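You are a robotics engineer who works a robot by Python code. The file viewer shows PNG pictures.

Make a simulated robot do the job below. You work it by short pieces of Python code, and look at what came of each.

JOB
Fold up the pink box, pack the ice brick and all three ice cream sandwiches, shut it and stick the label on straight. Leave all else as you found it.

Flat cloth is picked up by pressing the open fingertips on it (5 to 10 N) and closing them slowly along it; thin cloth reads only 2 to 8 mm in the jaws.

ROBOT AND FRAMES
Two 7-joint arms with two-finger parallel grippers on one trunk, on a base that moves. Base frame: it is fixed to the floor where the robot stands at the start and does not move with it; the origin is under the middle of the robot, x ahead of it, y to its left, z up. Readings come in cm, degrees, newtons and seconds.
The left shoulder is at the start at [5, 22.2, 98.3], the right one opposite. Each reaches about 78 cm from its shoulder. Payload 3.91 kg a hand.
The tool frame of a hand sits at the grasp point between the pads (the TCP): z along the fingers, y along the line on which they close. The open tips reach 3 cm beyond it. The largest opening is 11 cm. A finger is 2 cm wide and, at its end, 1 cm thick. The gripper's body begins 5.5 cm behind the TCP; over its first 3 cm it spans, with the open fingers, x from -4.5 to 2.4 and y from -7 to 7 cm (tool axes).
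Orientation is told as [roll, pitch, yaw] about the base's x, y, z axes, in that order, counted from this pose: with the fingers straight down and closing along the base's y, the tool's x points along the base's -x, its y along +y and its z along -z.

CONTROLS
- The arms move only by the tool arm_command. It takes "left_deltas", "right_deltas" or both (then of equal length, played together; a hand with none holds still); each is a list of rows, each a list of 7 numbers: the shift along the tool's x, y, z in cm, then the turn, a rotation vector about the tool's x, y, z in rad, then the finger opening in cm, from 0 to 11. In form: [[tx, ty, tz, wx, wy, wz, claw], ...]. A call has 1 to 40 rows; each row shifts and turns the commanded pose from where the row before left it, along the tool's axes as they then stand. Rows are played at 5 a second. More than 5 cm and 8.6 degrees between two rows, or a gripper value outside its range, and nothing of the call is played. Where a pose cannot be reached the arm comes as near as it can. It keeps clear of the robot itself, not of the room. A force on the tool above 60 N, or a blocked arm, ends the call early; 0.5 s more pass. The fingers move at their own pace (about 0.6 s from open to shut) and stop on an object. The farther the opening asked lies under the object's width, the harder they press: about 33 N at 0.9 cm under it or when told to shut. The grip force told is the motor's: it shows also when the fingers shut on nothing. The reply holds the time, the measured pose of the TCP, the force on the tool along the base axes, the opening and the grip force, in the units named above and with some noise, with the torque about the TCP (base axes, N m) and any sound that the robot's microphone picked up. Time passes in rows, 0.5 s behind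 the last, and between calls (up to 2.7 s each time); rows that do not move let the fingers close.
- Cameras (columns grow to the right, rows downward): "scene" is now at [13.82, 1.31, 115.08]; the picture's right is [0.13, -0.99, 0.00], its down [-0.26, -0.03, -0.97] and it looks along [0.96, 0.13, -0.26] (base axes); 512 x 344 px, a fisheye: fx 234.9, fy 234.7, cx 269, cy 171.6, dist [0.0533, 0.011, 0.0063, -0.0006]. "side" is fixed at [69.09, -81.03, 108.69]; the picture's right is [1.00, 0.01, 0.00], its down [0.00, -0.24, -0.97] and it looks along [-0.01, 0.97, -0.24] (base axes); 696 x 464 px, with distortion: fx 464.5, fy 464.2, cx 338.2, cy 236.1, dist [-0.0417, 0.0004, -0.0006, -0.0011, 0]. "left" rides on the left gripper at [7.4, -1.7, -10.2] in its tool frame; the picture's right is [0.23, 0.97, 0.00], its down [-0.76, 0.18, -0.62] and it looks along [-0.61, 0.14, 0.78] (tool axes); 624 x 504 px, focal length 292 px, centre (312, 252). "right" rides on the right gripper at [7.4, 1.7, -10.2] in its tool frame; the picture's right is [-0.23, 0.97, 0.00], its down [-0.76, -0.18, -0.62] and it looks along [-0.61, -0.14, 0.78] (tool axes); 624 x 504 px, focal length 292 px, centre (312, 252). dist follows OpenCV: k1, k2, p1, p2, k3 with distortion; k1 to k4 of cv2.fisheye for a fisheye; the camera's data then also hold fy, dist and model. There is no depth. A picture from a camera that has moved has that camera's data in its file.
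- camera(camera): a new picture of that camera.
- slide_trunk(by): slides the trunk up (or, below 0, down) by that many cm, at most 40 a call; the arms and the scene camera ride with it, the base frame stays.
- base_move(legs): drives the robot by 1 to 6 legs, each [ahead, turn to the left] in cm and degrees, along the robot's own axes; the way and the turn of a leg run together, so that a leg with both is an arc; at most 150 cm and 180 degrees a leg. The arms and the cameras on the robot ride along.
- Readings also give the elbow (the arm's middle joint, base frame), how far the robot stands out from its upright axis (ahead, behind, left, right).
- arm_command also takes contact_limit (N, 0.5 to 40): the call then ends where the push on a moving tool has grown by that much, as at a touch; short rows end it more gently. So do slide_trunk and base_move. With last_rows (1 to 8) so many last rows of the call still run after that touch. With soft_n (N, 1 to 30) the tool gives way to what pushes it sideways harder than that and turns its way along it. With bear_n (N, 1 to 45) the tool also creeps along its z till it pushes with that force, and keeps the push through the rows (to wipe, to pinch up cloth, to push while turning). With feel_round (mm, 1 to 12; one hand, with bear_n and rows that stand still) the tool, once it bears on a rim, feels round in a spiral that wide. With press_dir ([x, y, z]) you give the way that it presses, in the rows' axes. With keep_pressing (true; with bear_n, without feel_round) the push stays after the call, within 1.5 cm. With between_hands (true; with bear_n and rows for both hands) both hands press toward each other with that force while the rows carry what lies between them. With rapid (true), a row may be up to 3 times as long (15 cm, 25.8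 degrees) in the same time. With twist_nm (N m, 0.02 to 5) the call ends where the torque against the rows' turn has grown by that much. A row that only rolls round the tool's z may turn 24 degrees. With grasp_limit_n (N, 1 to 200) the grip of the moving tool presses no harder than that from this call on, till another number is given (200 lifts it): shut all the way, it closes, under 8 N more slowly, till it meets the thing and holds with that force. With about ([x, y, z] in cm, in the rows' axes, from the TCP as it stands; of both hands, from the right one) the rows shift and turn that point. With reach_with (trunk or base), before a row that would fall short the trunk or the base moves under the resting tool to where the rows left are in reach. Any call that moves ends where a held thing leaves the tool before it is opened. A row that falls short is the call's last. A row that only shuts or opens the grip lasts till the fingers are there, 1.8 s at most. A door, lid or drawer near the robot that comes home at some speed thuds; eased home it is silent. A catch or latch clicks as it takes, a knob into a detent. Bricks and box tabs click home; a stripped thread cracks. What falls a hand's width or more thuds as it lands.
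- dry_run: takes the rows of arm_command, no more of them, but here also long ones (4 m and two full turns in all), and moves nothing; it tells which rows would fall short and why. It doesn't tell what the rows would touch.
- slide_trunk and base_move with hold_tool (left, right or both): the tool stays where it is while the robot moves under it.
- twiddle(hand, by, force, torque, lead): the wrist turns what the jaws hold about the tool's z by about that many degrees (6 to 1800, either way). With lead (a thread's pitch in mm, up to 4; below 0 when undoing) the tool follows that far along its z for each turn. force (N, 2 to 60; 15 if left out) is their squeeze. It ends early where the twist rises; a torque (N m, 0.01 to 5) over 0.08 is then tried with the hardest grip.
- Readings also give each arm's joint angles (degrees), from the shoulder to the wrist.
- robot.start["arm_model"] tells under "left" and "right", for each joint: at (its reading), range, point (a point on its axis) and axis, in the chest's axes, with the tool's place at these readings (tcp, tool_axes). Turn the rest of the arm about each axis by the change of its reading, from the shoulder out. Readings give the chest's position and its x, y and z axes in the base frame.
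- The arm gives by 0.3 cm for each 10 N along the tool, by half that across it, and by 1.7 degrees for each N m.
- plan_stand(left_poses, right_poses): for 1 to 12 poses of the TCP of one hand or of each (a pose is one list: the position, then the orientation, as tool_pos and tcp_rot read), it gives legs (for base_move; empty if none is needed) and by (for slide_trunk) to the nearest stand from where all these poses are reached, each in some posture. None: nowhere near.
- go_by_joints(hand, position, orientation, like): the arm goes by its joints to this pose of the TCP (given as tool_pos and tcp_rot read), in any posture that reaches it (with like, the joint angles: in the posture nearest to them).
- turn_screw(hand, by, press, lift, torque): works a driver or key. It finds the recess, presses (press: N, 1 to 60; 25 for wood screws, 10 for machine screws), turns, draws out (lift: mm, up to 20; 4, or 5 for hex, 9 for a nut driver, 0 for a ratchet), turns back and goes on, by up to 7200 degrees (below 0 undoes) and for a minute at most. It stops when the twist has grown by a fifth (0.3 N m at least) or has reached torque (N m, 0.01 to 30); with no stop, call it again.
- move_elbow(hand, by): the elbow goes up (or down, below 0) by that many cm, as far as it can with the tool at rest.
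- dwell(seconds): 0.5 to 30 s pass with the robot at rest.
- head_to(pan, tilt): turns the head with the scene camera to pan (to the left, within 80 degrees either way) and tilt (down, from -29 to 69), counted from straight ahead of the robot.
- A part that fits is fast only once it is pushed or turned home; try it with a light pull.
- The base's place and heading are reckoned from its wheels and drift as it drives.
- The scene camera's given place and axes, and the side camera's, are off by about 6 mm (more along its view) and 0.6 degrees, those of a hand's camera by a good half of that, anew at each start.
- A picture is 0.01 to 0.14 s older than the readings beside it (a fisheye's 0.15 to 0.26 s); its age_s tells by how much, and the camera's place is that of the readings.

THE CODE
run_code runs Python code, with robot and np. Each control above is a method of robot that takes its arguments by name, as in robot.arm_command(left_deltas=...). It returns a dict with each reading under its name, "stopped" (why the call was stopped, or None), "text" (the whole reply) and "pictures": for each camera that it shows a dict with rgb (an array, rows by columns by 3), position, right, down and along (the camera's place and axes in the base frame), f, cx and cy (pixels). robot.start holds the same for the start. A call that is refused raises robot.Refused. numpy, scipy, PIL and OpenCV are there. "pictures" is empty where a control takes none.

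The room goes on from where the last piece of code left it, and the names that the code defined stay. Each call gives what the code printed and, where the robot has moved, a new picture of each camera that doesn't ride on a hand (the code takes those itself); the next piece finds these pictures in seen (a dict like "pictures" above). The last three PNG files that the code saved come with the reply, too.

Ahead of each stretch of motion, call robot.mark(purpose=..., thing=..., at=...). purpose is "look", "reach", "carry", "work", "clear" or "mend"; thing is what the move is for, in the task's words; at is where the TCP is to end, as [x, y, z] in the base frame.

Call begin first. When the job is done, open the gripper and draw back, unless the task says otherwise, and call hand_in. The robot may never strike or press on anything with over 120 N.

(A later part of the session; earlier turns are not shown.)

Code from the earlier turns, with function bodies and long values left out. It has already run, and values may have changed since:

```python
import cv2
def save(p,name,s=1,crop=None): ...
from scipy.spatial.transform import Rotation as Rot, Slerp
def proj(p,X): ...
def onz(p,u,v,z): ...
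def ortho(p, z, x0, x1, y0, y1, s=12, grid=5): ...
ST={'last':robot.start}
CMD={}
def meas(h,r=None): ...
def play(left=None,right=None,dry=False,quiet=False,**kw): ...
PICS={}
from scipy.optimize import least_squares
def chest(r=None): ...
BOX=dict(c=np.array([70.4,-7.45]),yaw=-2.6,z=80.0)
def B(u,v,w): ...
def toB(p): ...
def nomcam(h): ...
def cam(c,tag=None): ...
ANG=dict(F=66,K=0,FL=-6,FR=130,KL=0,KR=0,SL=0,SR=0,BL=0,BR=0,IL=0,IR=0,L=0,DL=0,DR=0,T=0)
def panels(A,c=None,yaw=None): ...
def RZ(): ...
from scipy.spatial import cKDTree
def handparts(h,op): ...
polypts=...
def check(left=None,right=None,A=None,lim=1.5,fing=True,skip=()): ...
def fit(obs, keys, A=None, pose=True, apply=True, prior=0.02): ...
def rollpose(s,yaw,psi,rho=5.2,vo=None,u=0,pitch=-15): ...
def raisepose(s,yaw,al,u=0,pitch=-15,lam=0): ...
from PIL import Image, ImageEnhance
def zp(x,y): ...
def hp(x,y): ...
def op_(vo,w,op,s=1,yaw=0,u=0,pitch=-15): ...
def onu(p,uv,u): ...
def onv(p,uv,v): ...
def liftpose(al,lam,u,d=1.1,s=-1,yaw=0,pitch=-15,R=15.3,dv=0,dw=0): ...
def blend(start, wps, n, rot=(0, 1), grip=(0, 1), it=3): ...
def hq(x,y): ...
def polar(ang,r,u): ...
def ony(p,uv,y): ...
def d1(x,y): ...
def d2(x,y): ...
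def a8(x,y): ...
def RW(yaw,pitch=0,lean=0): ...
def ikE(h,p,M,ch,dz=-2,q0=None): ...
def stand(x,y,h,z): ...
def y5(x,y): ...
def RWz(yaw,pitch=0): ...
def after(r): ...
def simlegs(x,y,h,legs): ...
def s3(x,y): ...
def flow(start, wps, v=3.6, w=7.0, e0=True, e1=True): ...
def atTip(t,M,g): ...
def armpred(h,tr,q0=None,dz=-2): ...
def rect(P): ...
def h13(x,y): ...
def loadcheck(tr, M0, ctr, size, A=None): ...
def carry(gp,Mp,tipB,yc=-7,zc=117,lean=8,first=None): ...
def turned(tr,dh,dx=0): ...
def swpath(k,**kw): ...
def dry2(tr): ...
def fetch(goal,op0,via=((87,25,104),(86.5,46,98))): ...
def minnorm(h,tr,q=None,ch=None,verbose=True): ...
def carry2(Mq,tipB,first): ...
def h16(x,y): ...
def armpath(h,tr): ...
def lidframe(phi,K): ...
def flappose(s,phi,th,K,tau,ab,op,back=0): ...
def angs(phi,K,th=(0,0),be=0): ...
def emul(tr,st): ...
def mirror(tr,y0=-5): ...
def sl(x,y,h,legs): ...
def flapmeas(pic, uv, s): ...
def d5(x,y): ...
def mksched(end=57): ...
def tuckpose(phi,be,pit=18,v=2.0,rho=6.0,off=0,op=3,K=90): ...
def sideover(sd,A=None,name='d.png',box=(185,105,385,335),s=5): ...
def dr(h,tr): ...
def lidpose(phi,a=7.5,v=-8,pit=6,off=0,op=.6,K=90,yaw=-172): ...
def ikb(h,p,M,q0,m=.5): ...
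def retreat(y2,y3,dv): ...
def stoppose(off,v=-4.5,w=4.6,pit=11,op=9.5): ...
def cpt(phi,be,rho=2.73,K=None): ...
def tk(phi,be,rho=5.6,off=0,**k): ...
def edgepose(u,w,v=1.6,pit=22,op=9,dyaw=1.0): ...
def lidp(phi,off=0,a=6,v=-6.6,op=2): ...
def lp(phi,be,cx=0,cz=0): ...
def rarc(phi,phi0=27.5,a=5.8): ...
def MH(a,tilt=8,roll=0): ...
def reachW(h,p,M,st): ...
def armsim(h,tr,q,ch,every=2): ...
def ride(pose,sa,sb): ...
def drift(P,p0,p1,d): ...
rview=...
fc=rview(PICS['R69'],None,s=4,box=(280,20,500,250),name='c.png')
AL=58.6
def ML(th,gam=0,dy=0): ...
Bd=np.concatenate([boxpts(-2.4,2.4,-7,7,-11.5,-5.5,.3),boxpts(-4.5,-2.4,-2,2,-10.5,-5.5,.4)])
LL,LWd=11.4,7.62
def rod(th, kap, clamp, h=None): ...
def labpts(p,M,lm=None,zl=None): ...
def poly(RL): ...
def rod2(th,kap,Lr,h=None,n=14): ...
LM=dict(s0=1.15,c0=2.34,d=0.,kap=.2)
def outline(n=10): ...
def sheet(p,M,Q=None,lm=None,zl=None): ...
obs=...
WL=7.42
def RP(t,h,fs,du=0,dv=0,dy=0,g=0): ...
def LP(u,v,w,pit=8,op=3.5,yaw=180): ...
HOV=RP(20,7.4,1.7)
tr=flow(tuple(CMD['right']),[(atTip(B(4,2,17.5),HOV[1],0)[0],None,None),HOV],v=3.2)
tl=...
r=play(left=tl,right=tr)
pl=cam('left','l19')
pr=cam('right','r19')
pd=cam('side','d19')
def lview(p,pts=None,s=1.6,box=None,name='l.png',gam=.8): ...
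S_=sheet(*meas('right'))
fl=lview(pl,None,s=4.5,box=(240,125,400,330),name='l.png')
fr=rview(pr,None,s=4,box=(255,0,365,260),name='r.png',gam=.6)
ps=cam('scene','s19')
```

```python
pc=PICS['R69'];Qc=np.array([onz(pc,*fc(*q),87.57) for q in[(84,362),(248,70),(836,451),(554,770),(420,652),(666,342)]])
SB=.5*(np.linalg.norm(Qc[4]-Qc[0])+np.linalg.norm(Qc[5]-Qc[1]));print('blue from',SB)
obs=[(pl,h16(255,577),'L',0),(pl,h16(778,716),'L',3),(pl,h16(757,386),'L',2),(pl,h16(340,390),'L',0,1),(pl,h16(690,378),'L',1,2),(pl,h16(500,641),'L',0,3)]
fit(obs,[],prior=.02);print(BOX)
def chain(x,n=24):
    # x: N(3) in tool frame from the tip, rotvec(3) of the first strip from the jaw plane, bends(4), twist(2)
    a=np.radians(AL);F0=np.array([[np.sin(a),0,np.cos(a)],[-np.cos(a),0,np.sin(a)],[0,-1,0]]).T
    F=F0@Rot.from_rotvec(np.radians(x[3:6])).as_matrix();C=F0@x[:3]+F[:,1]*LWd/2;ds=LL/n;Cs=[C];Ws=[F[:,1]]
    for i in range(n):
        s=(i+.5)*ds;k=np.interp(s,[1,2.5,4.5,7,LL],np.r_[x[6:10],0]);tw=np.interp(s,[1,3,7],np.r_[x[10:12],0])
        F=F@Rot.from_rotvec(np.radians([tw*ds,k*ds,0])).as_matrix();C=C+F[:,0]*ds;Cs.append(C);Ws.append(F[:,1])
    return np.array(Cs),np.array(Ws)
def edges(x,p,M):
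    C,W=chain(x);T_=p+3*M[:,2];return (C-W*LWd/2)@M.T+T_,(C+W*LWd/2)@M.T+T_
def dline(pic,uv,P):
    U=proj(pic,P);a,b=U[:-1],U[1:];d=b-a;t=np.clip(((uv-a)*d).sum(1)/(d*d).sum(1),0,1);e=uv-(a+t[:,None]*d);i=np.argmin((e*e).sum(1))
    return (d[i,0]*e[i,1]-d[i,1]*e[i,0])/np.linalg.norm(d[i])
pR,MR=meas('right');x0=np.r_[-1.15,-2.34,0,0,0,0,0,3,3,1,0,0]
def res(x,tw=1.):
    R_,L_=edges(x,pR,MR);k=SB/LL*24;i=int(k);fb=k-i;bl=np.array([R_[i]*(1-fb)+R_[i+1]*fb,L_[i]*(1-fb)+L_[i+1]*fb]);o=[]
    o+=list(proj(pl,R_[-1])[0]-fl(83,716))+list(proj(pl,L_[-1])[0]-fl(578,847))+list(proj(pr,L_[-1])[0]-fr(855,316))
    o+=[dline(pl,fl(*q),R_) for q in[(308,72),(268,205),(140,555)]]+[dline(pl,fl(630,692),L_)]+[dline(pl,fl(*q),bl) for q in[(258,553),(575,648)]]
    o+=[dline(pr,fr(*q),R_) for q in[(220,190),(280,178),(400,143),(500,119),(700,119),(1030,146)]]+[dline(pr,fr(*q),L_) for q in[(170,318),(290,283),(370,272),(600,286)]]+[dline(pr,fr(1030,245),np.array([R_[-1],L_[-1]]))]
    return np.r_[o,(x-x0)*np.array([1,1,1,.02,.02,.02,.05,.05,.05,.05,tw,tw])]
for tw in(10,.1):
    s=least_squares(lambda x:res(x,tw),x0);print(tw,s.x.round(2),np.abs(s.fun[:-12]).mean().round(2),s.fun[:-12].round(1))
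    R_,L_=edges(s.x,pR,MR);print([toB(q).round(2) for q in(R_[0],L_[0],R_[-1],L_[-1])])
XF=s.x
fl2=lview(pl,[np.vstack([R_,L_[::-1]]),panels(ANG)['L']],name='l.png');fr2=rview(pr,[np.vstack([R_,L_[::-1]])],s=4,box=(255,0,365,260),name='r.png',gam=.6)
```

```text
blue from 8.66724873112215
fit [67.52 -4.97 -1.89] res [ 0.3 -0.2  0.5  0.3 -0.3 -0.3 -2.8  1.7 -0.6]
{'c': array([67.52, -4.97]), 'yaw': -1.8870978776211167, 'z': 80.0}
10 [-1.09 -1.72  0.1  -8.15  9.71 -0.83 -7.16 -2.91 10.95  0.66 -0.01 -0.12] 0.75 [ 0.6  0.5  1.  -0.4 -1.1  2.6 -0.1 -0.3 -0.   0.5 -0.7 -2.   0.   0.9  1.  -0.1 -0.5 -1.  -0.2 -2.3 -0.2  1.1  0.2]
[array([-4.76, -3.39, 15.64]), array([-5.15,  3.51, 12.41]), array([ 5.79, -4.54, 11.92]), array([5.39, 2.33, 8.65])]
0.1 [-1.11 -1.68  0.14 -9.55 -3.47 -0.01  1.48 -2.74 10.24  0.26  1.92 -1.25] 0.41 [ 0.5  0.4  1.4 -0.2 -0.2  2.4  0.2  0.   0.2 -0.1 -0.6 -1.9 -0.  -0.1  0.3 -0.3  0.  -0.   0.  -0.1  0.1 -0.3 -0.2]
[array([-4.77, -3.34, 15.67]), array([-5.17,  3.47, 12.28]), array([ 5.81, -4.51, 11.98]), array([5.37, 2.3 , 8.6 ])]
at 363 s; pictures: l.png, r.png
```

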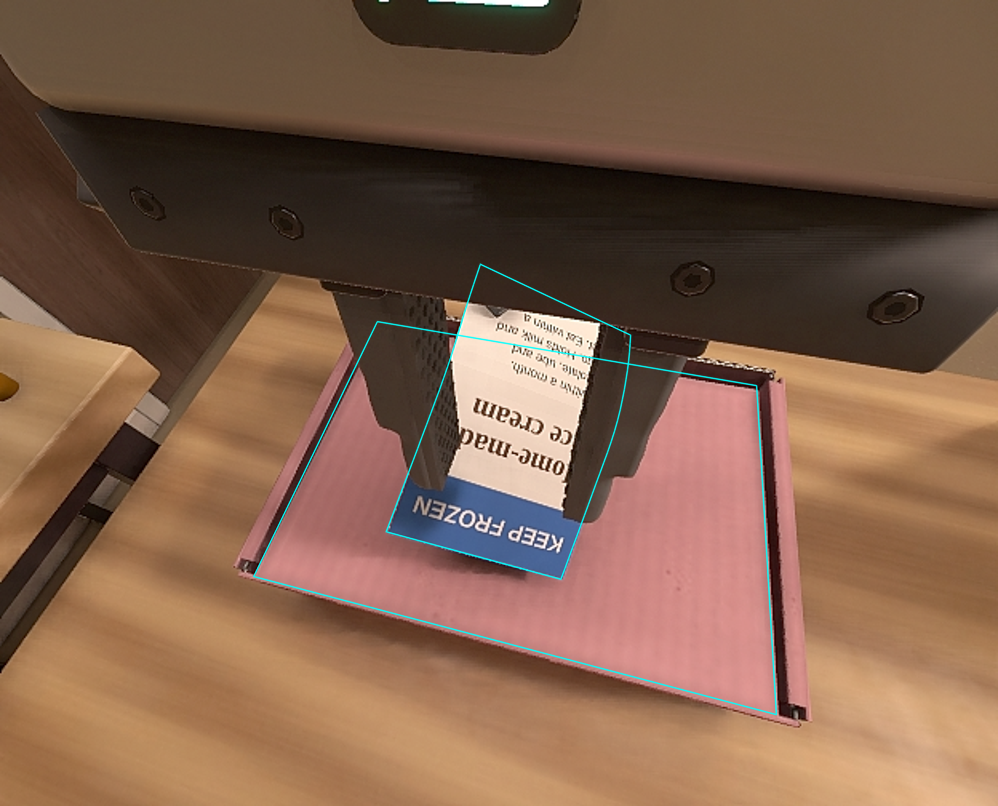

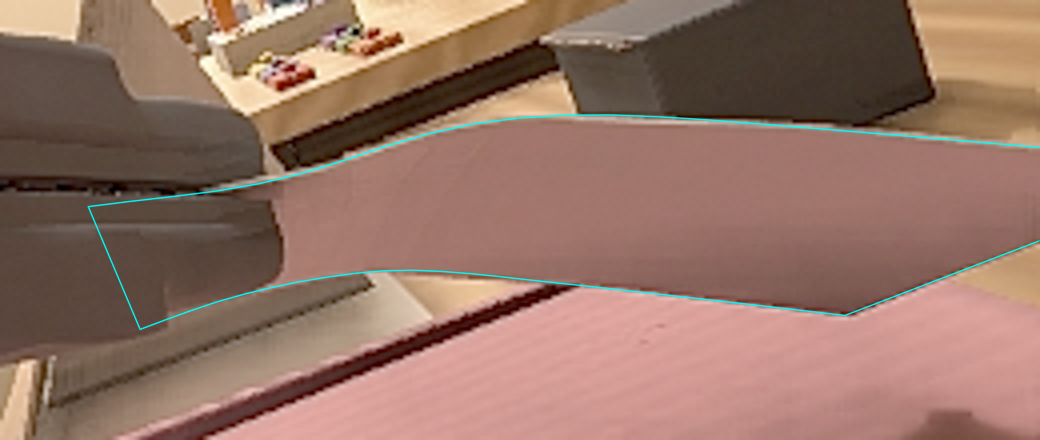

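```python
def labframe(R_,L_,p,M):
    ew=(L_-R_).mean(0);ew=M.T@ew/np.linalg.norm(ew);el=np.cross(ew,[0,-1,0]);el/=np.linalg.norm(el)
    return np.array([el,ew,np.cross(el,ew)]).T,M.T@(.5*(R_[0]+L_[0])-p),(.5*(R_+L_)-p)@M
FT,NT,CT=labframe(R_,L_,pR,MR);print(FT.round(3),NT.round(2))
prof=(CT-NT)@FT;print(prof[::3].round(2))
def LPOSE(th,un,wn,v=-1.85,g=0,dy=0):
    Fw=RZ()@Rot.from_euler('z',dy,degrees=True).as_matrix()@Rot.from_euler('y',th,degrees=True).as_matrix();M=Fw@FT.T
    return (B(un,v,wn)-M@NT,M,g)
def onarc(th,al,ch,uf=5.7,wf=WL,**k): return LPOSE(th,uf-ch*np.cos(np.radians(al)),wf+ch*np.sin(np.radians(al)),**k)
bxT=cKDTree(np.concatenate([polypts(P) for k,P in panels(ANG).items() if k in('L','F','K','SL','SR','BR','FR')]))
def clr(ps_):
    p,M,g_=ps_;W=Bd@M.T+p;Wb=np.array([toB(x) for x in W]);ins=((Wb[:,0]>-8.8)&(Wb[:,1]>-12.4)&(Wb[:,2]<7.7)).sum()
    return round(float(bxT.query(W)[0].min()),2),int(ins),round(float(bxT.query(handparts('right',1.2)['fing']@M.T+p)[0].min()),2),round(float(W[:,2].min()-80),1)
ang=np.degrees(np.arctan2(-prof[-1,2],prof[-1,0]));print('chord vs jaws',ang,np.linalg.norm(prof[-1]))
for th,al,ch,wf in[(30,40,11.25,WL+1),(33,43,11.25,WL+1),(34,43,11.3,WL),(38,38,11.42,WL),(42,32,11.25,WL),(44,27,11.0,WL),(44,23.5,10.8,WL),(47,25,10.8,WL),(50,26,10.7,WL),(40,22,10.9,WL)]:
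    print(th,al,clr(onarc(th,al,ch,wf=wf)))
```

```text
[[ 0.85 -0.51 -0.08]
 [ 0.    0.15 -0.99]
 [ 0.52  0.84  0.13]] [-2.01  0.49  4.2 ]
[[ 0.    0.    0.  ]
 [ 1.42 -0.    0.05]
 [ 2.85 -0.01  0.12]
 [ 4.27 -0.01  0.13]
 [ 5.67 -0.01 -0.13]
 [ 7.03 -0.02 -0.56]
 [ 8.38 -0.02 -1.  ]
 [ 9.74 -0.02 -1.45]
 [11.09 -0.03 -1.9 ]]
chord vs jaws 9.714146056338222 11.25004494961671
30 40 (1.79, 0, 6.16, 9.3)
33 43 (2.48, 0, 6.59, 10.0)
34 43 (1.66, 0, 5.61, 9.2)
38 38 (1.75, 0, 4.9, 8.9)
42 32 (1.79, 0, 3.8, 8.3)
44 27 (1.57, 0, 2.83, 7.5)
44 23.5 (1.16, 0, 2.14, 6.8)
47 25 (1.6, 0, 2.39, 7.4)
50 26 (1.93, 0, 2.5, 7.9)
40 22 (0.73, 0, 1.95, 6.2)
at 363 s; pictures: none, as the robot has not moved
```

```python
Cc,Wc=chain(XF)
def rigid(ps_):
    p,M=ps_[:2];T_=p+3*M[:,2];return (Cc-Wc*LWd/2)@M.T+T_,(Cc+Wc*LWd/2)@M.T+T_
HV2=onarc(32,41.5,11.25,wf=WL+.9)
tr=flow(tuple(CMD['right']),[HV2],v=1.5,w=5)
for t_ in tr:
    R_,L_=rigid(t_);print(toB(R_[-1]).round(1),toB(L_[-1]).round(1),clr(t_))
check(right=tr,lim=1.5)
trB=flow(HV2,[onarc(35,42,11.33),onarc(39,37,11.42),onarc(42.5,30,11.18),onarc(44,23.5,10.8)],v=.8,w=3)
ok=dr('right',tr+trB);print(ok)
q=armsim('right',tr+trB,np.array(ST['last']['right_joint angles']),chest(),every=4)
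if 'every row' in ok:
    robot.mark(purpose='carry',thing='label',at=[float(x) for x in HV2[0]])
    r=play(right=tr);print(r['right_joint angles'],r['right_elbow'])
    pl=cam('left','l20');pr=cam('right','r20');pd=cam('side','d20')
    R_,L_=rigid(meas('right'));S_=np.vstack([R_,L_[::-1]])
    TG=np.array([B(u,v,WL) for u,v in[(-5.7,-5.66),(5.7,-5.66),(5.7,1.96),(-5.7,1.96)]])
    fl=lview(pl,[S_,TG],s=4.5,box=(240,125,400,330));fr=rview(pr,[S_])
    save(np.array(Image.fromarray(pd['rgb']).crop((225,155,425,335)).resize((1000,900),Image.BICUBIC)),'d.png',1)
```

```text
[ 5.9 -4.6 11.9] [5.5 2.2 8.6] (3.47, 0, 6.14, 11.1)
[ 5.9 -4.8 11.6] [5.5 2.2 8.5] (3.3, 0, 6.13, 10.9)
[ 6.  -5.  11.1] [5.5 2.1 8.4] (3.03, 0, 6.12, 10.6)
[ 6.  -5.2 10.5] [5.5 2.1 8.3] (2.75, 0, 6.13, 10.3)
[ 6.  -5.4 10. ] [5.6 2.  8.3] (2.51, 0, 6.14, 10.1)
[ 5.9 -5.5  9.5] [5.6 2.  8.2] (2.31, 0, 6.16, 9.9)
[ 5.8 -5.6  9. ] [5.6 2.  8.2] (2.17, 0, 6.2, 9.8)
[ 5.8 -5.7  8.7] [5.6 2.  8.2] (2.11, 0, 6.24, 9.7)
[ 5.7 -5.7  8.4] [5.6 1.9 8.2] (2.09, 0, 6.27, 9.6)
[ 5.7 -5.7  8.3] [5.6 1.9 8.2] (2.09, 0, 6.28, 9.6)
near: {}
every row is in reach
0 [ 108.   48. -129.  122.  -30.  -16.   34.] [ 43. -48. 116.] card 54.1 box 17.5 err 0.2
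4 [  93.   55. -113.  120.  -35.  -10.   44.] [ 41. -50. 110.] card 55.4 box 17.1 err 0.8
8 [ 74.  59. -94. 117. -38.  -5.  54.] [ 39. -51. 105.] card 56.4 box 16.4 err 0.7
12 [ 75.  58. -96. 117. -35.  -4.  56.] [ 39. -51. 106.] card 56.4 box 15.9 err 0.5
16 [  77.   58. -101.  117.  -32.   -4.   58.] [ 39. -51. 106.] card 56.4 box 15.3 err 0.2
18 [  75.   58. -100.  117.  -32.   -3.   58.] [ 39. -51. 106.] card 56.4 box 15.0 err 0.5
t=364.9 stop=None
 L pos [71.16, -5.4, 98.85] rot [0.1, 8.0, 177.8] F [0.3, -0.8, -0.1] w 3.46 gf 0.0
 R pos [64.08, -11.37, 95.84] rot [-78.8, -31.0, 141.0] F [0.4, 0.1, -0.3] w 0.00 gf 32.2
  >right joints allow a turn about the tool's z of: [270.0, -280.0]
  >stops so far: 2, the hardest at 72 N
[72.6, 58.8, -92.7, 117.4, -36.5, -4.5, 52.6] [38.79, -50.99, 105.36]
at 365 s; pictures: scene, side, l.png, r.png, d.png
```

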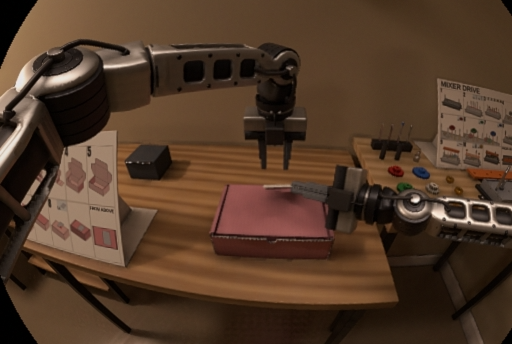

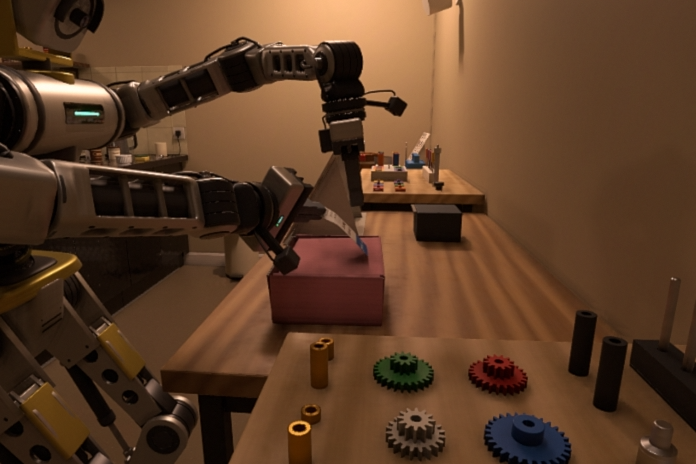

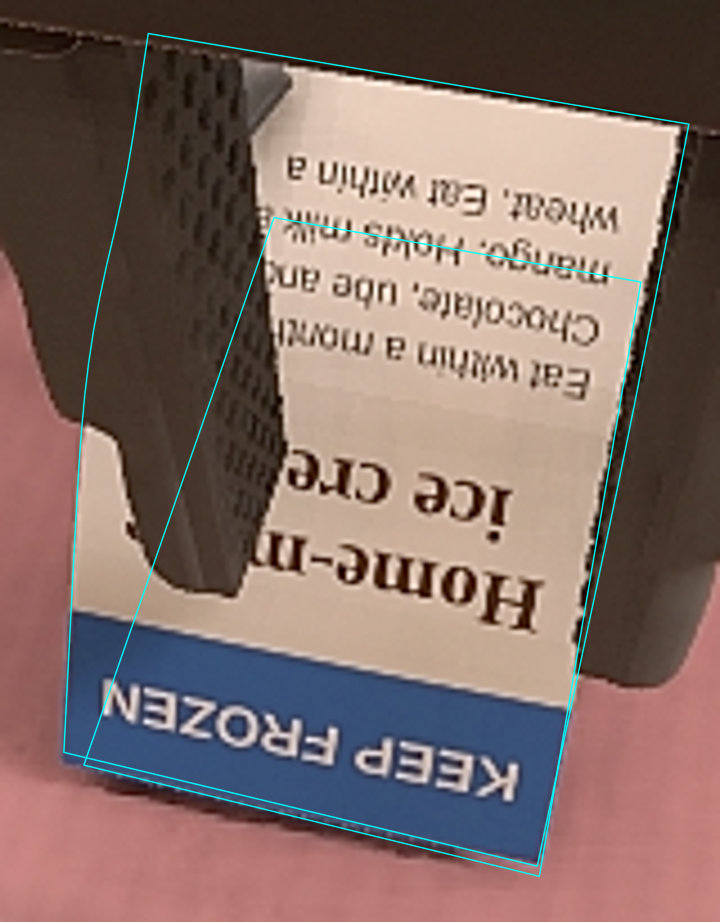

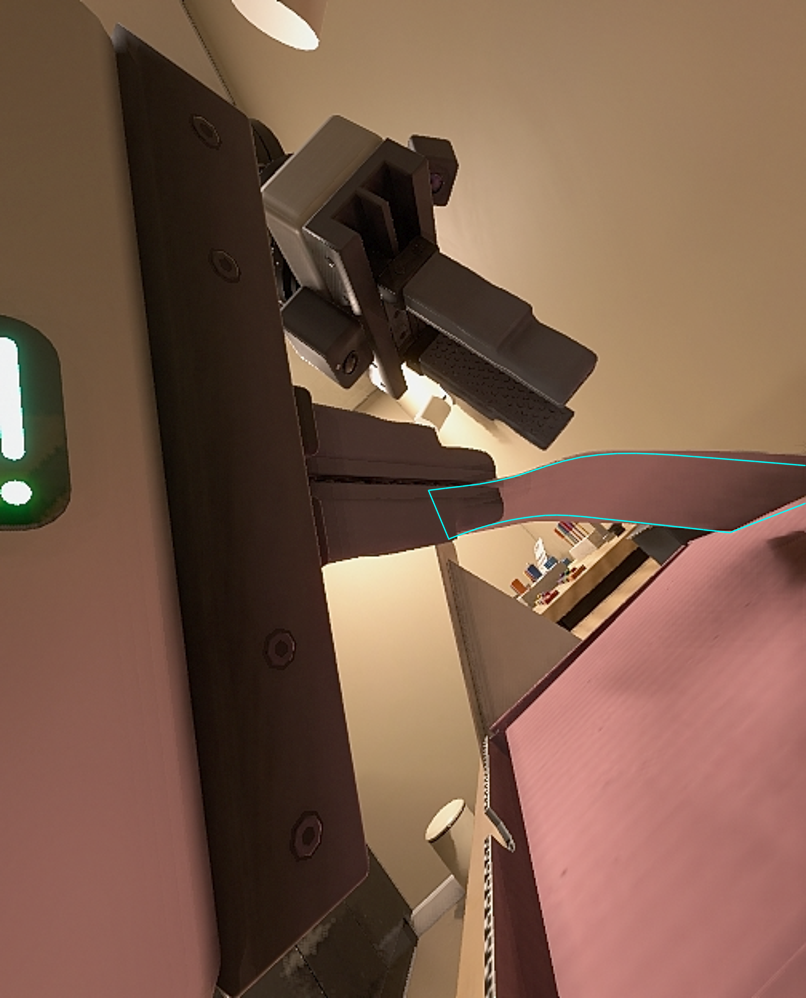

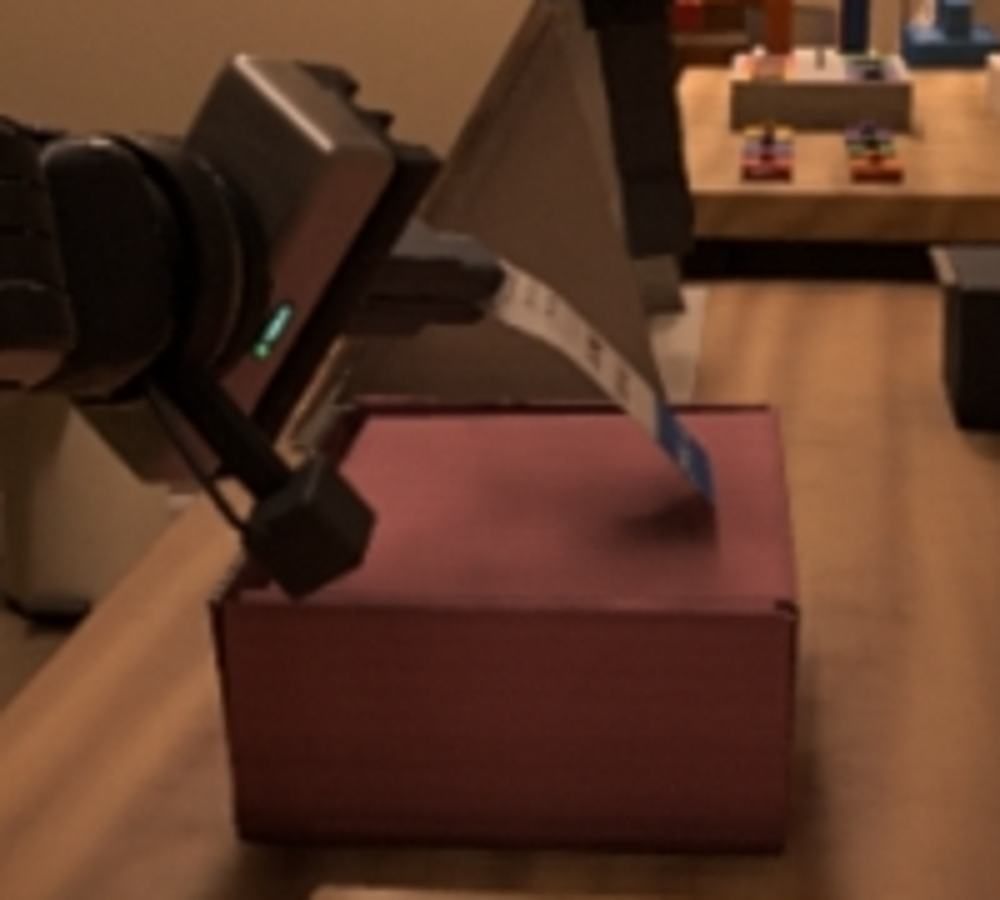

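```python
pl19,pr19=PICS['l19'],PICS['r19'];pR0,MR0=pR,MR
fr4=rview(pr,None,s=4,box=(255,0,365,260),name='r.png',gam=.6)
fl=lview(pl,None,s=4.5,box=(240,125,400,330))
pR2,MR2=meas('right')
def res2(x):
    R_,L_=edges(x,pR2,MR2);k=SB/LL*24;i=int(k);fb=k-i;bl=np.array([R_[i]*(1-fb)+R_[i+1]*fb,L_[i]*(1-fb)+L_[i+1]*fb]);o=[]
    o+=list(proj(pl,R_[-1])[0]-fl(62,762))+list(proj(pl,L_[-1])[0]-fl(535,866))+list(proj(pr,L_[-1])[0]-fr(733,532))
    o+=[dline(pl,fl(*q),R_) for q in[(82,432),(72,610)]]+[dline(pl,fl(570,709),L_)]+[dline(pl,fl(*q),bl) for q in[(72,610),(570,709)]]
    o+=[dline(pr,fr(*q),R_) for q in[(530,472),(600,452),(700,451),(800,455)]]+[dline(pr,fr(*q),L_) for q in[(510,520),(560,515),(640,521)]]
    return np.r_[o,(x-XF)*np.array([3,3,3,.1,.02,.1,.05,.05,.05,.05,.5,.5])]
s=least_squares(res2,XF);print(s.x.round(2),s.fun[:-12].round(1))
R2,L2=edges(s.x,pR2,MR2);print([toB(q).round(2) for q in(R2[0],L2[0],R2[-1],L2[-1])])
e=toB(L2[-1])-toB(R2[-1]);print('far edge yaw',np.degrees(np.arctan2(-e[0],e[1])),'tilt',np.degrees(np.arcsin(e[2]/LWd)))
for nm,q in(('far',[(62,762),(535,866)]),('blue',[(72,610),(570,709)])):
    zz=88.4 if nm=='far' else 90.4
    a_,b_=[toB(onz(pl,*fl(*x),zz)) for x in q];print(nm,a_.round(2),b_.round(2),np.degrees(np.arctan2(a_[0]-b_[0],b_[1]-a_[1])))
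```

```text
[-1.11 -1.65  0.13 -8.88 -2.15 -0.02  1.2  -3.25  9.46  0.67  2.01 -2.09] [ 0.9  0.6 -0.4 -0.4 -0.1  1.4 -0.4 -1.1  0.4 -0.2 -1.9 -0.1  0.4  0.4 -1.1  0.1 -0.8 -1. ]
[array([-2.7 , -5.63, 15.83]), array([-2.68,  1.99, 15.77]), array([ 5.89, -5.75,  8.55]), array([5.72, 1.86, 8.26])]
far edge yaw 1.245693802402591 tilt -2.1707755384249636
far [ 5.89 -5.72  8.4 ] [5.72 1.83 8.4 ] 1.2340463418893304
blue [ 4.04 -5.72 10.4 ] [ 3.84  1.88 10.4 ] 1.4609482665894826
at 365 s; pictures: r.png, l.png
```

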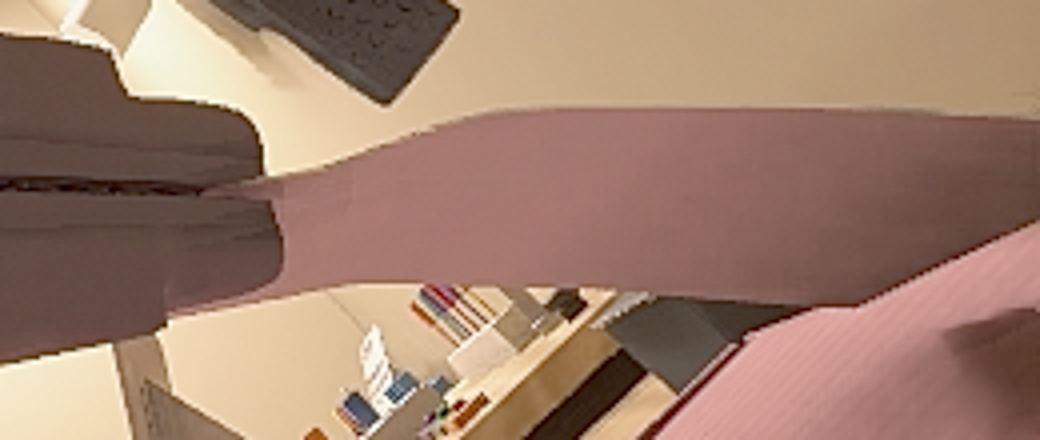

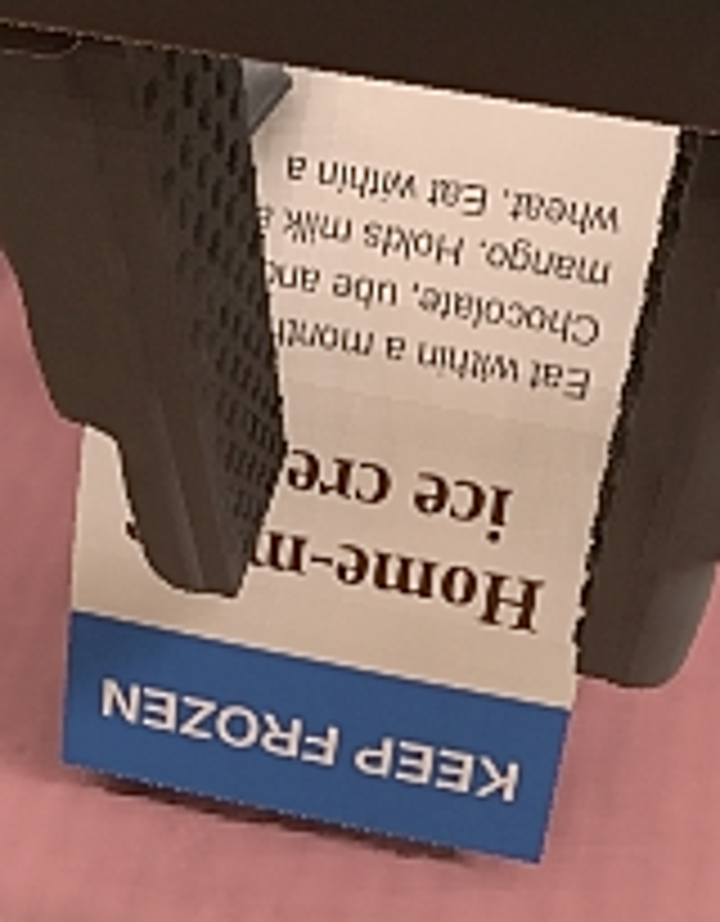

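```python
k=dict(dy=-.6)
trB=flow(tuple(CMD['right']),[onarc(34.5,42,11.33,**k),onarc(39,37,11.42,**k),onarc(42.5,30,11.18,**k),onarc(44,23.5,10.8,**k)],v=.9,w=3)
def LP(u,v,w,pit=5,op=3.4,yaw=180): return atTip(B(u,v,w),RZ()@RW(yaw,pit),op)
tl=flow(tuple(CMD['left']),[LP(4.5,-1.2,13),LP(4.4,-1.5,9.6)],v=1.0)
tl=[tuple(CMD['left'])]*max(0,len(trB)-len(tl)+1)+tl
print(len(trB),len(tl),min(clr(t)[0] for t in trB));check(left=tl,right=trB,lim=1.2)
rr=play(left=tl,right=trB,dry=True)
if 'every row' in rr['text']:
    robot.mark(purpose='carry',thing='label',at=[float(x) for x in trB[-1][0]])
    r=play(left=tl,right=trB,contact_limit=5);print(r['right_joint angles'],r['right_elbow'])
    pl=cam('left','l21');pr=cam('right','r21');pd=cam('side','d21')
    fl=lview(pl,[TG,panels(ANG)['L']]);fr=rview(pr,[TG])
    save(np.array(Image.fromarray(pd['rgb']).crop((225,155,425,335)).resize((1000,900),Image.BICUBIC)),'d.png',1)
```

```text
8 10 1.23
near: {}
every row is in reach
t=368.2 stop=None
 L pos [71.36, -6.56, 92.55] rot [0.1, 5.1, 177.9] F [-0.4, -0.3, -0.1] w 3.46 gf 0.1
 R pos [62.58, -11.24, 92.01] rot [-69.3, -40.3, 134.9] F [-0.1, -0.4, -0.1] w 0.00 gf 33.0
  >left joints allow a turn about the tool's z of: [220.0, -130.0]
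  >right joints allow a turn about the tool's z of: [260.0, -290.0]
  >stops so far: 2, the hardest at 72 N
[76.3, 58.0, -101.5, 117.5, -29.2, -4.8, 55.1] [39.14, -50.43, 105.92]
at 368 s; pictures: scene, side, l.png, r.png, d.png
```

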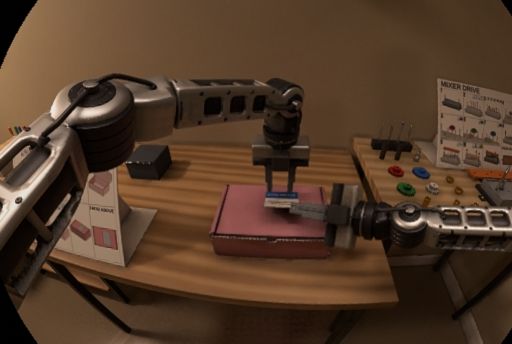

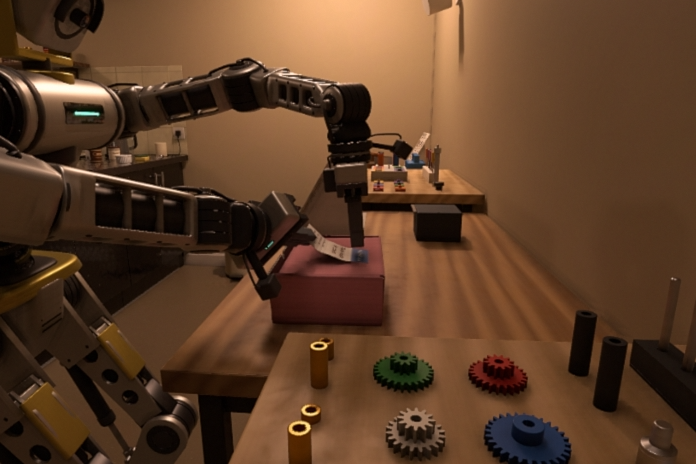

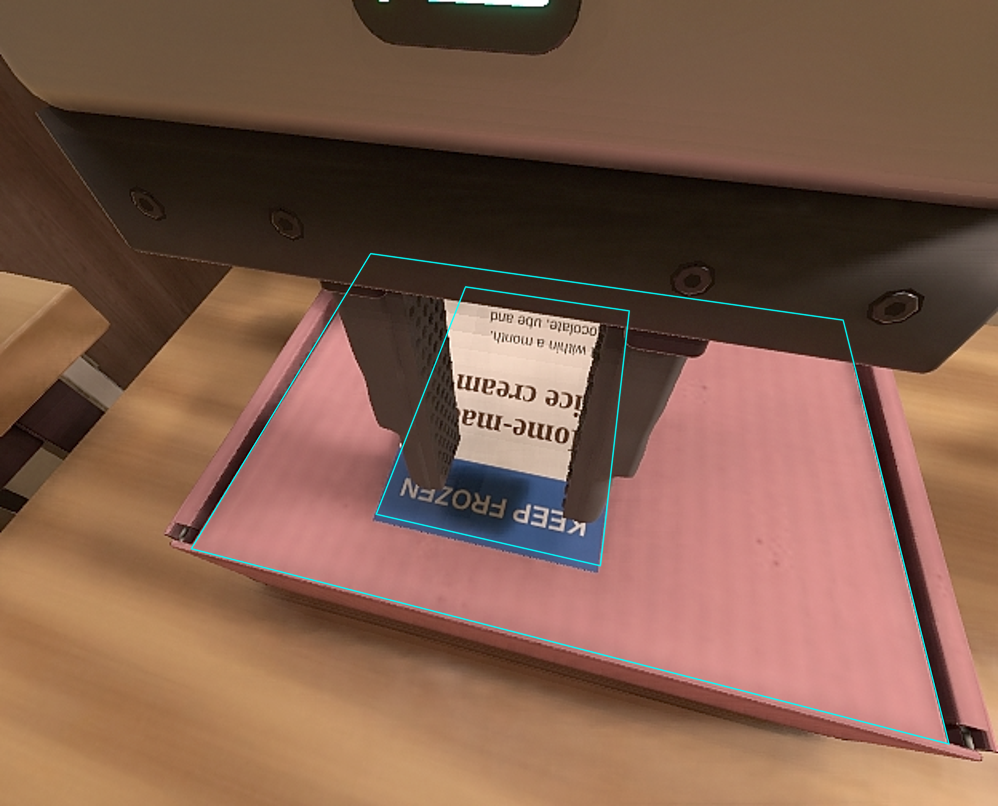

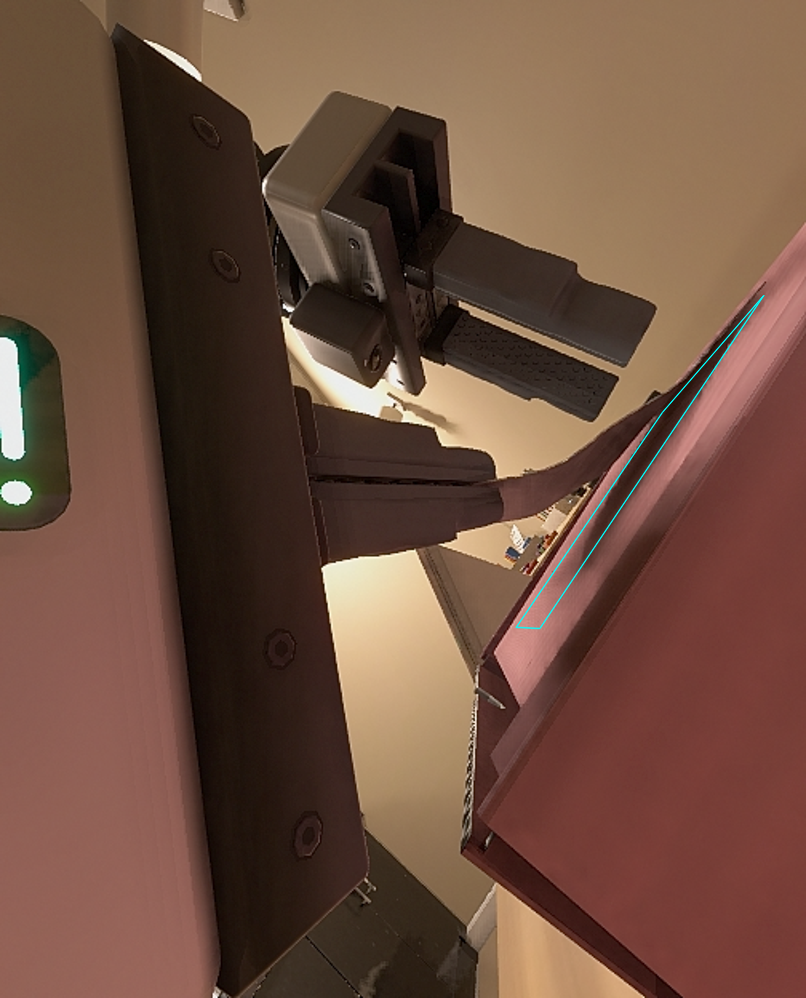

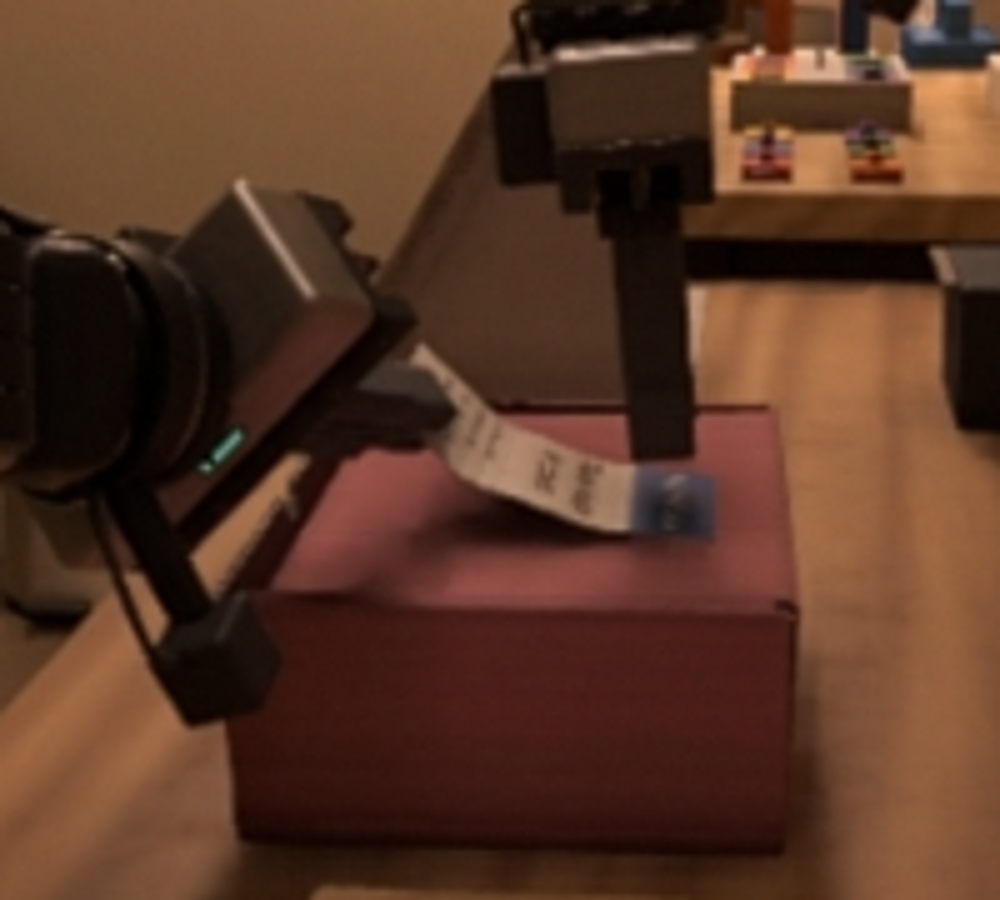

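```python
def edgefit(p,A_,B_,z,n=30,wd=.35):
    # sub-pixel edge between two world points on the plane z
    A_,B_=np.array(A_),np.array(B_);d=(B_-A_)/np.linalg.norm(B_-A_);nn=np.array([-d[1],d[0],0]);o=np.linspace(-wd,wd,57);out=[]
    im=p['rgb'].astype(np.float32)
    for t in np.linspace(0,1,n):
        P=A_+t*(B_-A_)+o[:,None]*nn;P[:,2]=z;uv=proj(p,P).astype(np.float32)
        v=cv2.remap(im,uv[None,:,0],uv[None,:,1],cv2.INTER_CUBIC)[0];gr=np.linalg.norm(np.gradient(v,axis=0),axis=1);gr=np.convolve(gr,np.ones(7)/7,'same');i=np.argmax(gr[3:-3])+3
        out.append(toB(P[i]))
    out=np.array(out)[:,:2];c=out.mean(0);e=np.linalg.svd(out-c)[2][0];r_=(out-c)@[-e[1],e[0]];k=np.abs(r_)<max(.03,2*np.median(np.abs(r_)));c=out[k].mean(0);e=np.linalg.svd(out[k]-c)[2][0]
    a=(np.degrees(np.arctan2(e[1],e[0]))+45)%90-45;return c.round(2),round(a,2),round(float(r_[k].std()),3)
z=80+WL
print('label far',edgefit(pl,B(5.9,-5.4,WL),B(5.9,1.6,WL),z))
print('blue line',edgefit(pl,B(3.15,-3.2,WL),B(3.15,.3,WL),z))
print('label left',edgefit(pl,B(4.3,1.92,WL),B(5.7,1.92,WL),z),'right',edgefit(pl,B(3.6,-5.7,WL),B(5.7,-5.7,WL),z))
print('lid left',edgefit(pl,B(-3,11.3,WL),B(7.5,11.3,WL),z,wd=.3),'lid right',edgefit(pl,B(-3,-11.3,WL),B(7.5,-11.3,WL),z,wd=.3))
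print('hinge',edgefit(pl,B(8.35,-10,WL),B(8.35,10,WL),z))
im=ortho(pl,z,58,79,-20,10,s=34,grid=0);save(im,'o.png',1)
```

```text
label far (array([ 5.92, -1.9 ]), np.float64(-0.23), 0.01)
blue line (array([ 3.05, -1.45]), np.float64(-0.07), 0.01)
label left (array([5. , 1.9]), np.float64(-0.76), 0.01) right (array([ 4.65, -5.77]), np.float64(1.88), 0.012)
lid left (array([ 2.25, 11.12]), np.float64(0.87), 0.011) lid right (array([  2.43, -11.15]), np.float64(-1.73), 0.033)
hinge (array([ 8.28, -1.61]), np.float64(-0.34), 0.012)
at 368 s; pictures: o.png
```

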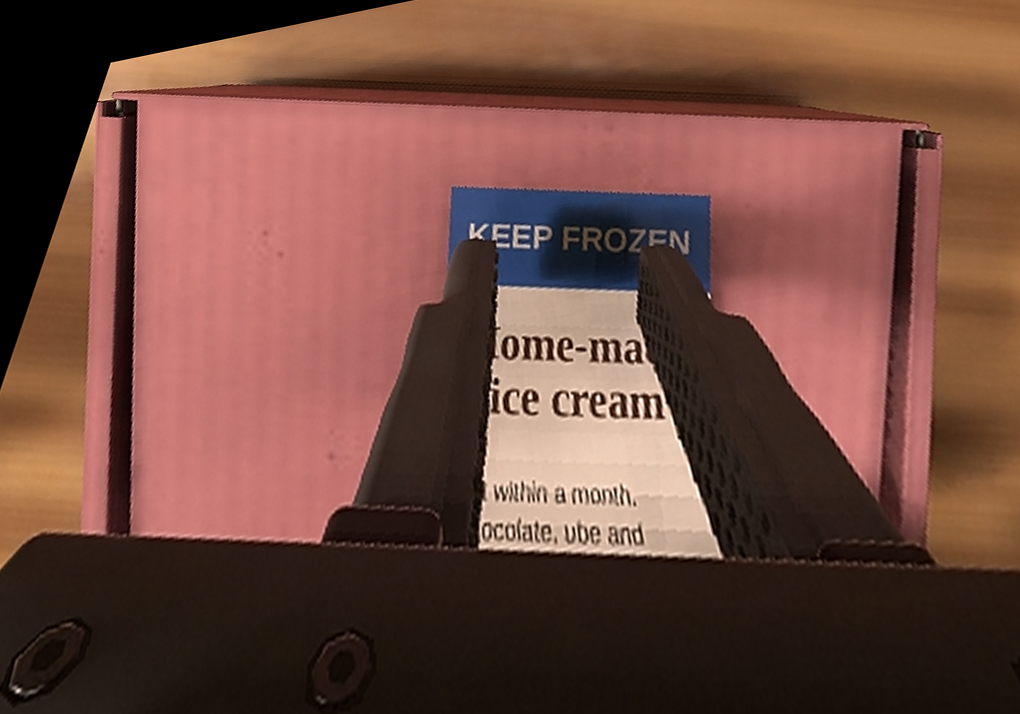

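```python
tl=flow(tuple(CMD['left']),[LP(4.7,-1.6,8.2,pit=2),LP(4.7,-1.7,6.9,pit=2)],v=.45,e1=False)
robot.mark(purpose='work',thing='label (press its far end on)',at=[float(x) for x in LP(4.7,-1.7,7.45,pit=2)[0]])
r=play(left=tl,contact_limit=7)
p,M=meas('left');print('left tip',toB(p+3*M[:,2]).round(2),r['left_force'])
pl=cam('left','l22');fl=lview(pl,[TG])
Rc=CMD['right'];z_=Rc[1][:,2]
tr=[(Rc[0],Rc[1],1.6)]+flow((Rc[0],Rc[1],1.6),[(Rc[0]-3.2*z_+[0,0,-.3],Rc[1],1.8),(Rc[0]-7*z_+[-1,0,1],Rc[1],2)],v=1.2)
print([clr(t)[0] for t in tr],[clr(t)[2] for t in tr]);check(right=tr,lim=1.2);print(dr('right',tr))
```

```text
t=370.5 stop=stopped in row 8 (left hand): the force on the tool changed by as much as was asked; the commanded pose now lies on the row's line, as far along as the tool got
 L pos [71.84, -6.73, 90.6] rot [-0.1, 2.0, 177.8] F [-1.6, -0.3, 2.8] w 3.46 gf 0.0
 R pos [62.58, -11.24, 91.97] rot [-69.3, -40.3, 134.9] F [-1.5, -0.2, 0.9] w 0.00 gf 32.5
  >left joints allow a turn about the tool's z of: [210.0, -130.0]
  >stops so far: 2, the hardest at 72 N
  >stopped in row 8 (left hand): the force on the tool changed by as much as was asked; the commanded pose now lies on the row's line, as far along as the tool got
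left tip [ 4.48 -1.61  7.6 ] [-1.6, -0.3, 2.8]
[1.23, 1.34, 1.59, 2.27, 3.28, 4.37, 5.48, 6.59, 7.52, 8.1, 8.36] [2.14, 2.18, 2.25, 2.41, 2.67, 3.02, 3.49, 4.05, 4.46, 4.7, 4.82]
near: {'left fing-L': (0.3, 0)}
every row is in reach
at 370 s; pictures: scene, side, l.png
```

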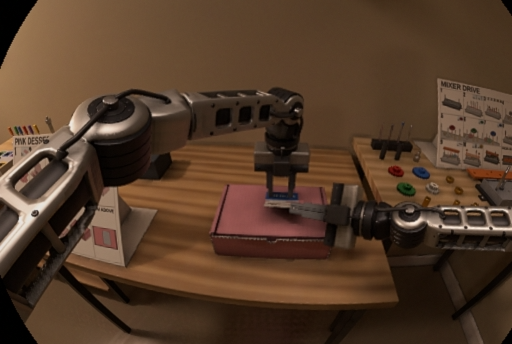

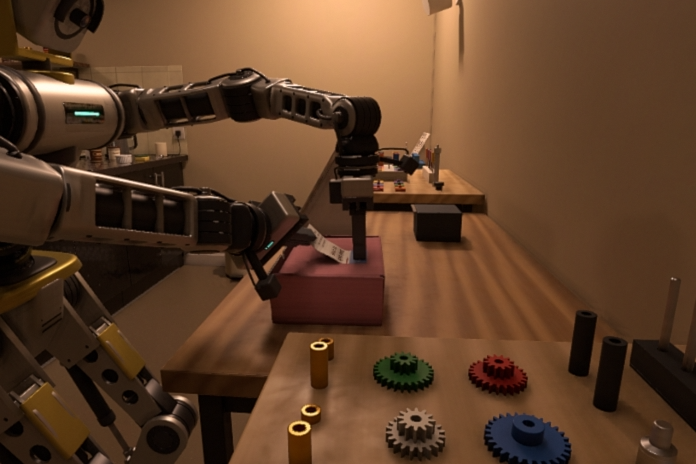

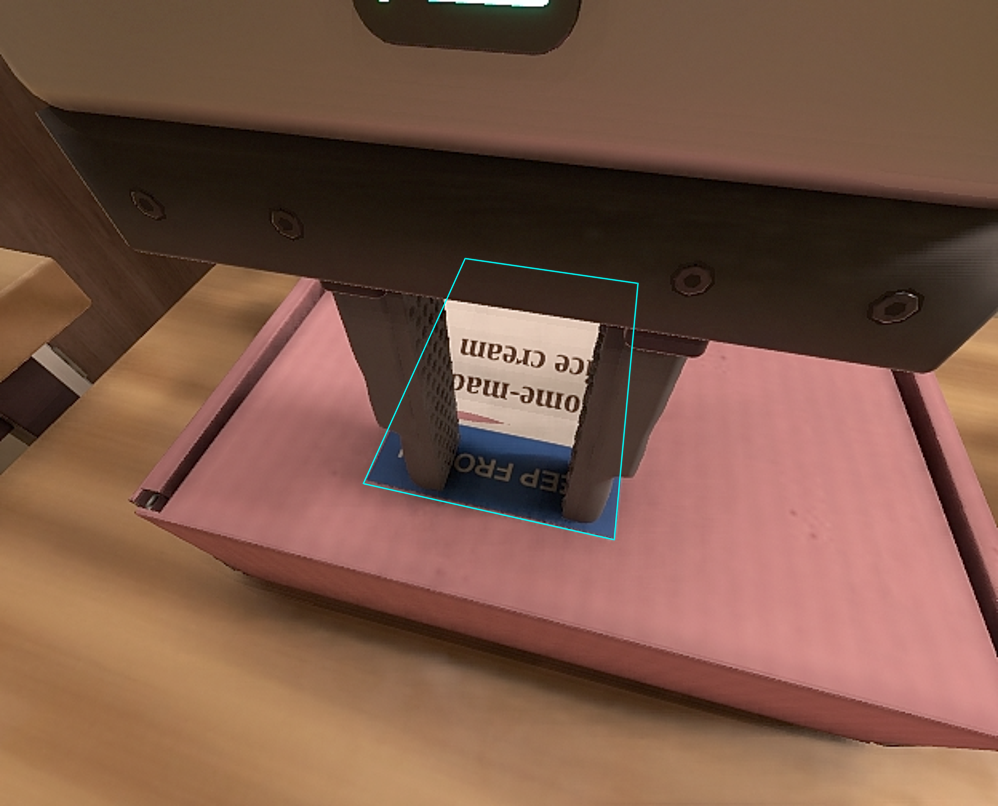

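```python
Lc=CMD['left'];tl=[(Lc[0]+[0,0,-.18],Lc[1],3.4)]
robot.mark(purpose='clear',thing='label (let go of its near end)',at=[float(x) for x in tr[-1][0]])
r=play(left=tl,right=tr)
p,M=meas('left');print('left tip',toB(p+3*M[:,2]).round(2),r['left_force'])
pl=cam('left','l23');pr=cam('right','r23');pd=cam('side','d23')
fl=lview(pl,[TG]);fr=rview(pr,[TG])
save(np.array(Image.fromarray(pd['rgb']).crop((225,155,425,335)).resize((1000,900),Image.BICUBIC)),'d.png',1)
```

```text
t=373.2 stop=None
 L pos [71.82, -6.78, 90.58] rot [0.1, 1.9, 177.8] F [-2.3, -1.3, 5.5] w 3.46 gf 0.0
 R pos [57.99, -16.91, 94.89] rot [-69.4, -40.2, 134.8] F [-0.1, 0.6, 1.2] w 2.04 gf 0.0
  >left joints allow a turn about the tool's z of: [210.0, -130.0]
  >right joints allow a turn about the tool's z of: [220.0, -280.0]
  >stops so far: 2, the hardest at 72 N
left tip [ 4.45 -1.67  7.58] [-2.3, -1.3, 5.5]
at 373 s; pictures: scene, side, l.png, r.png, d.png
```

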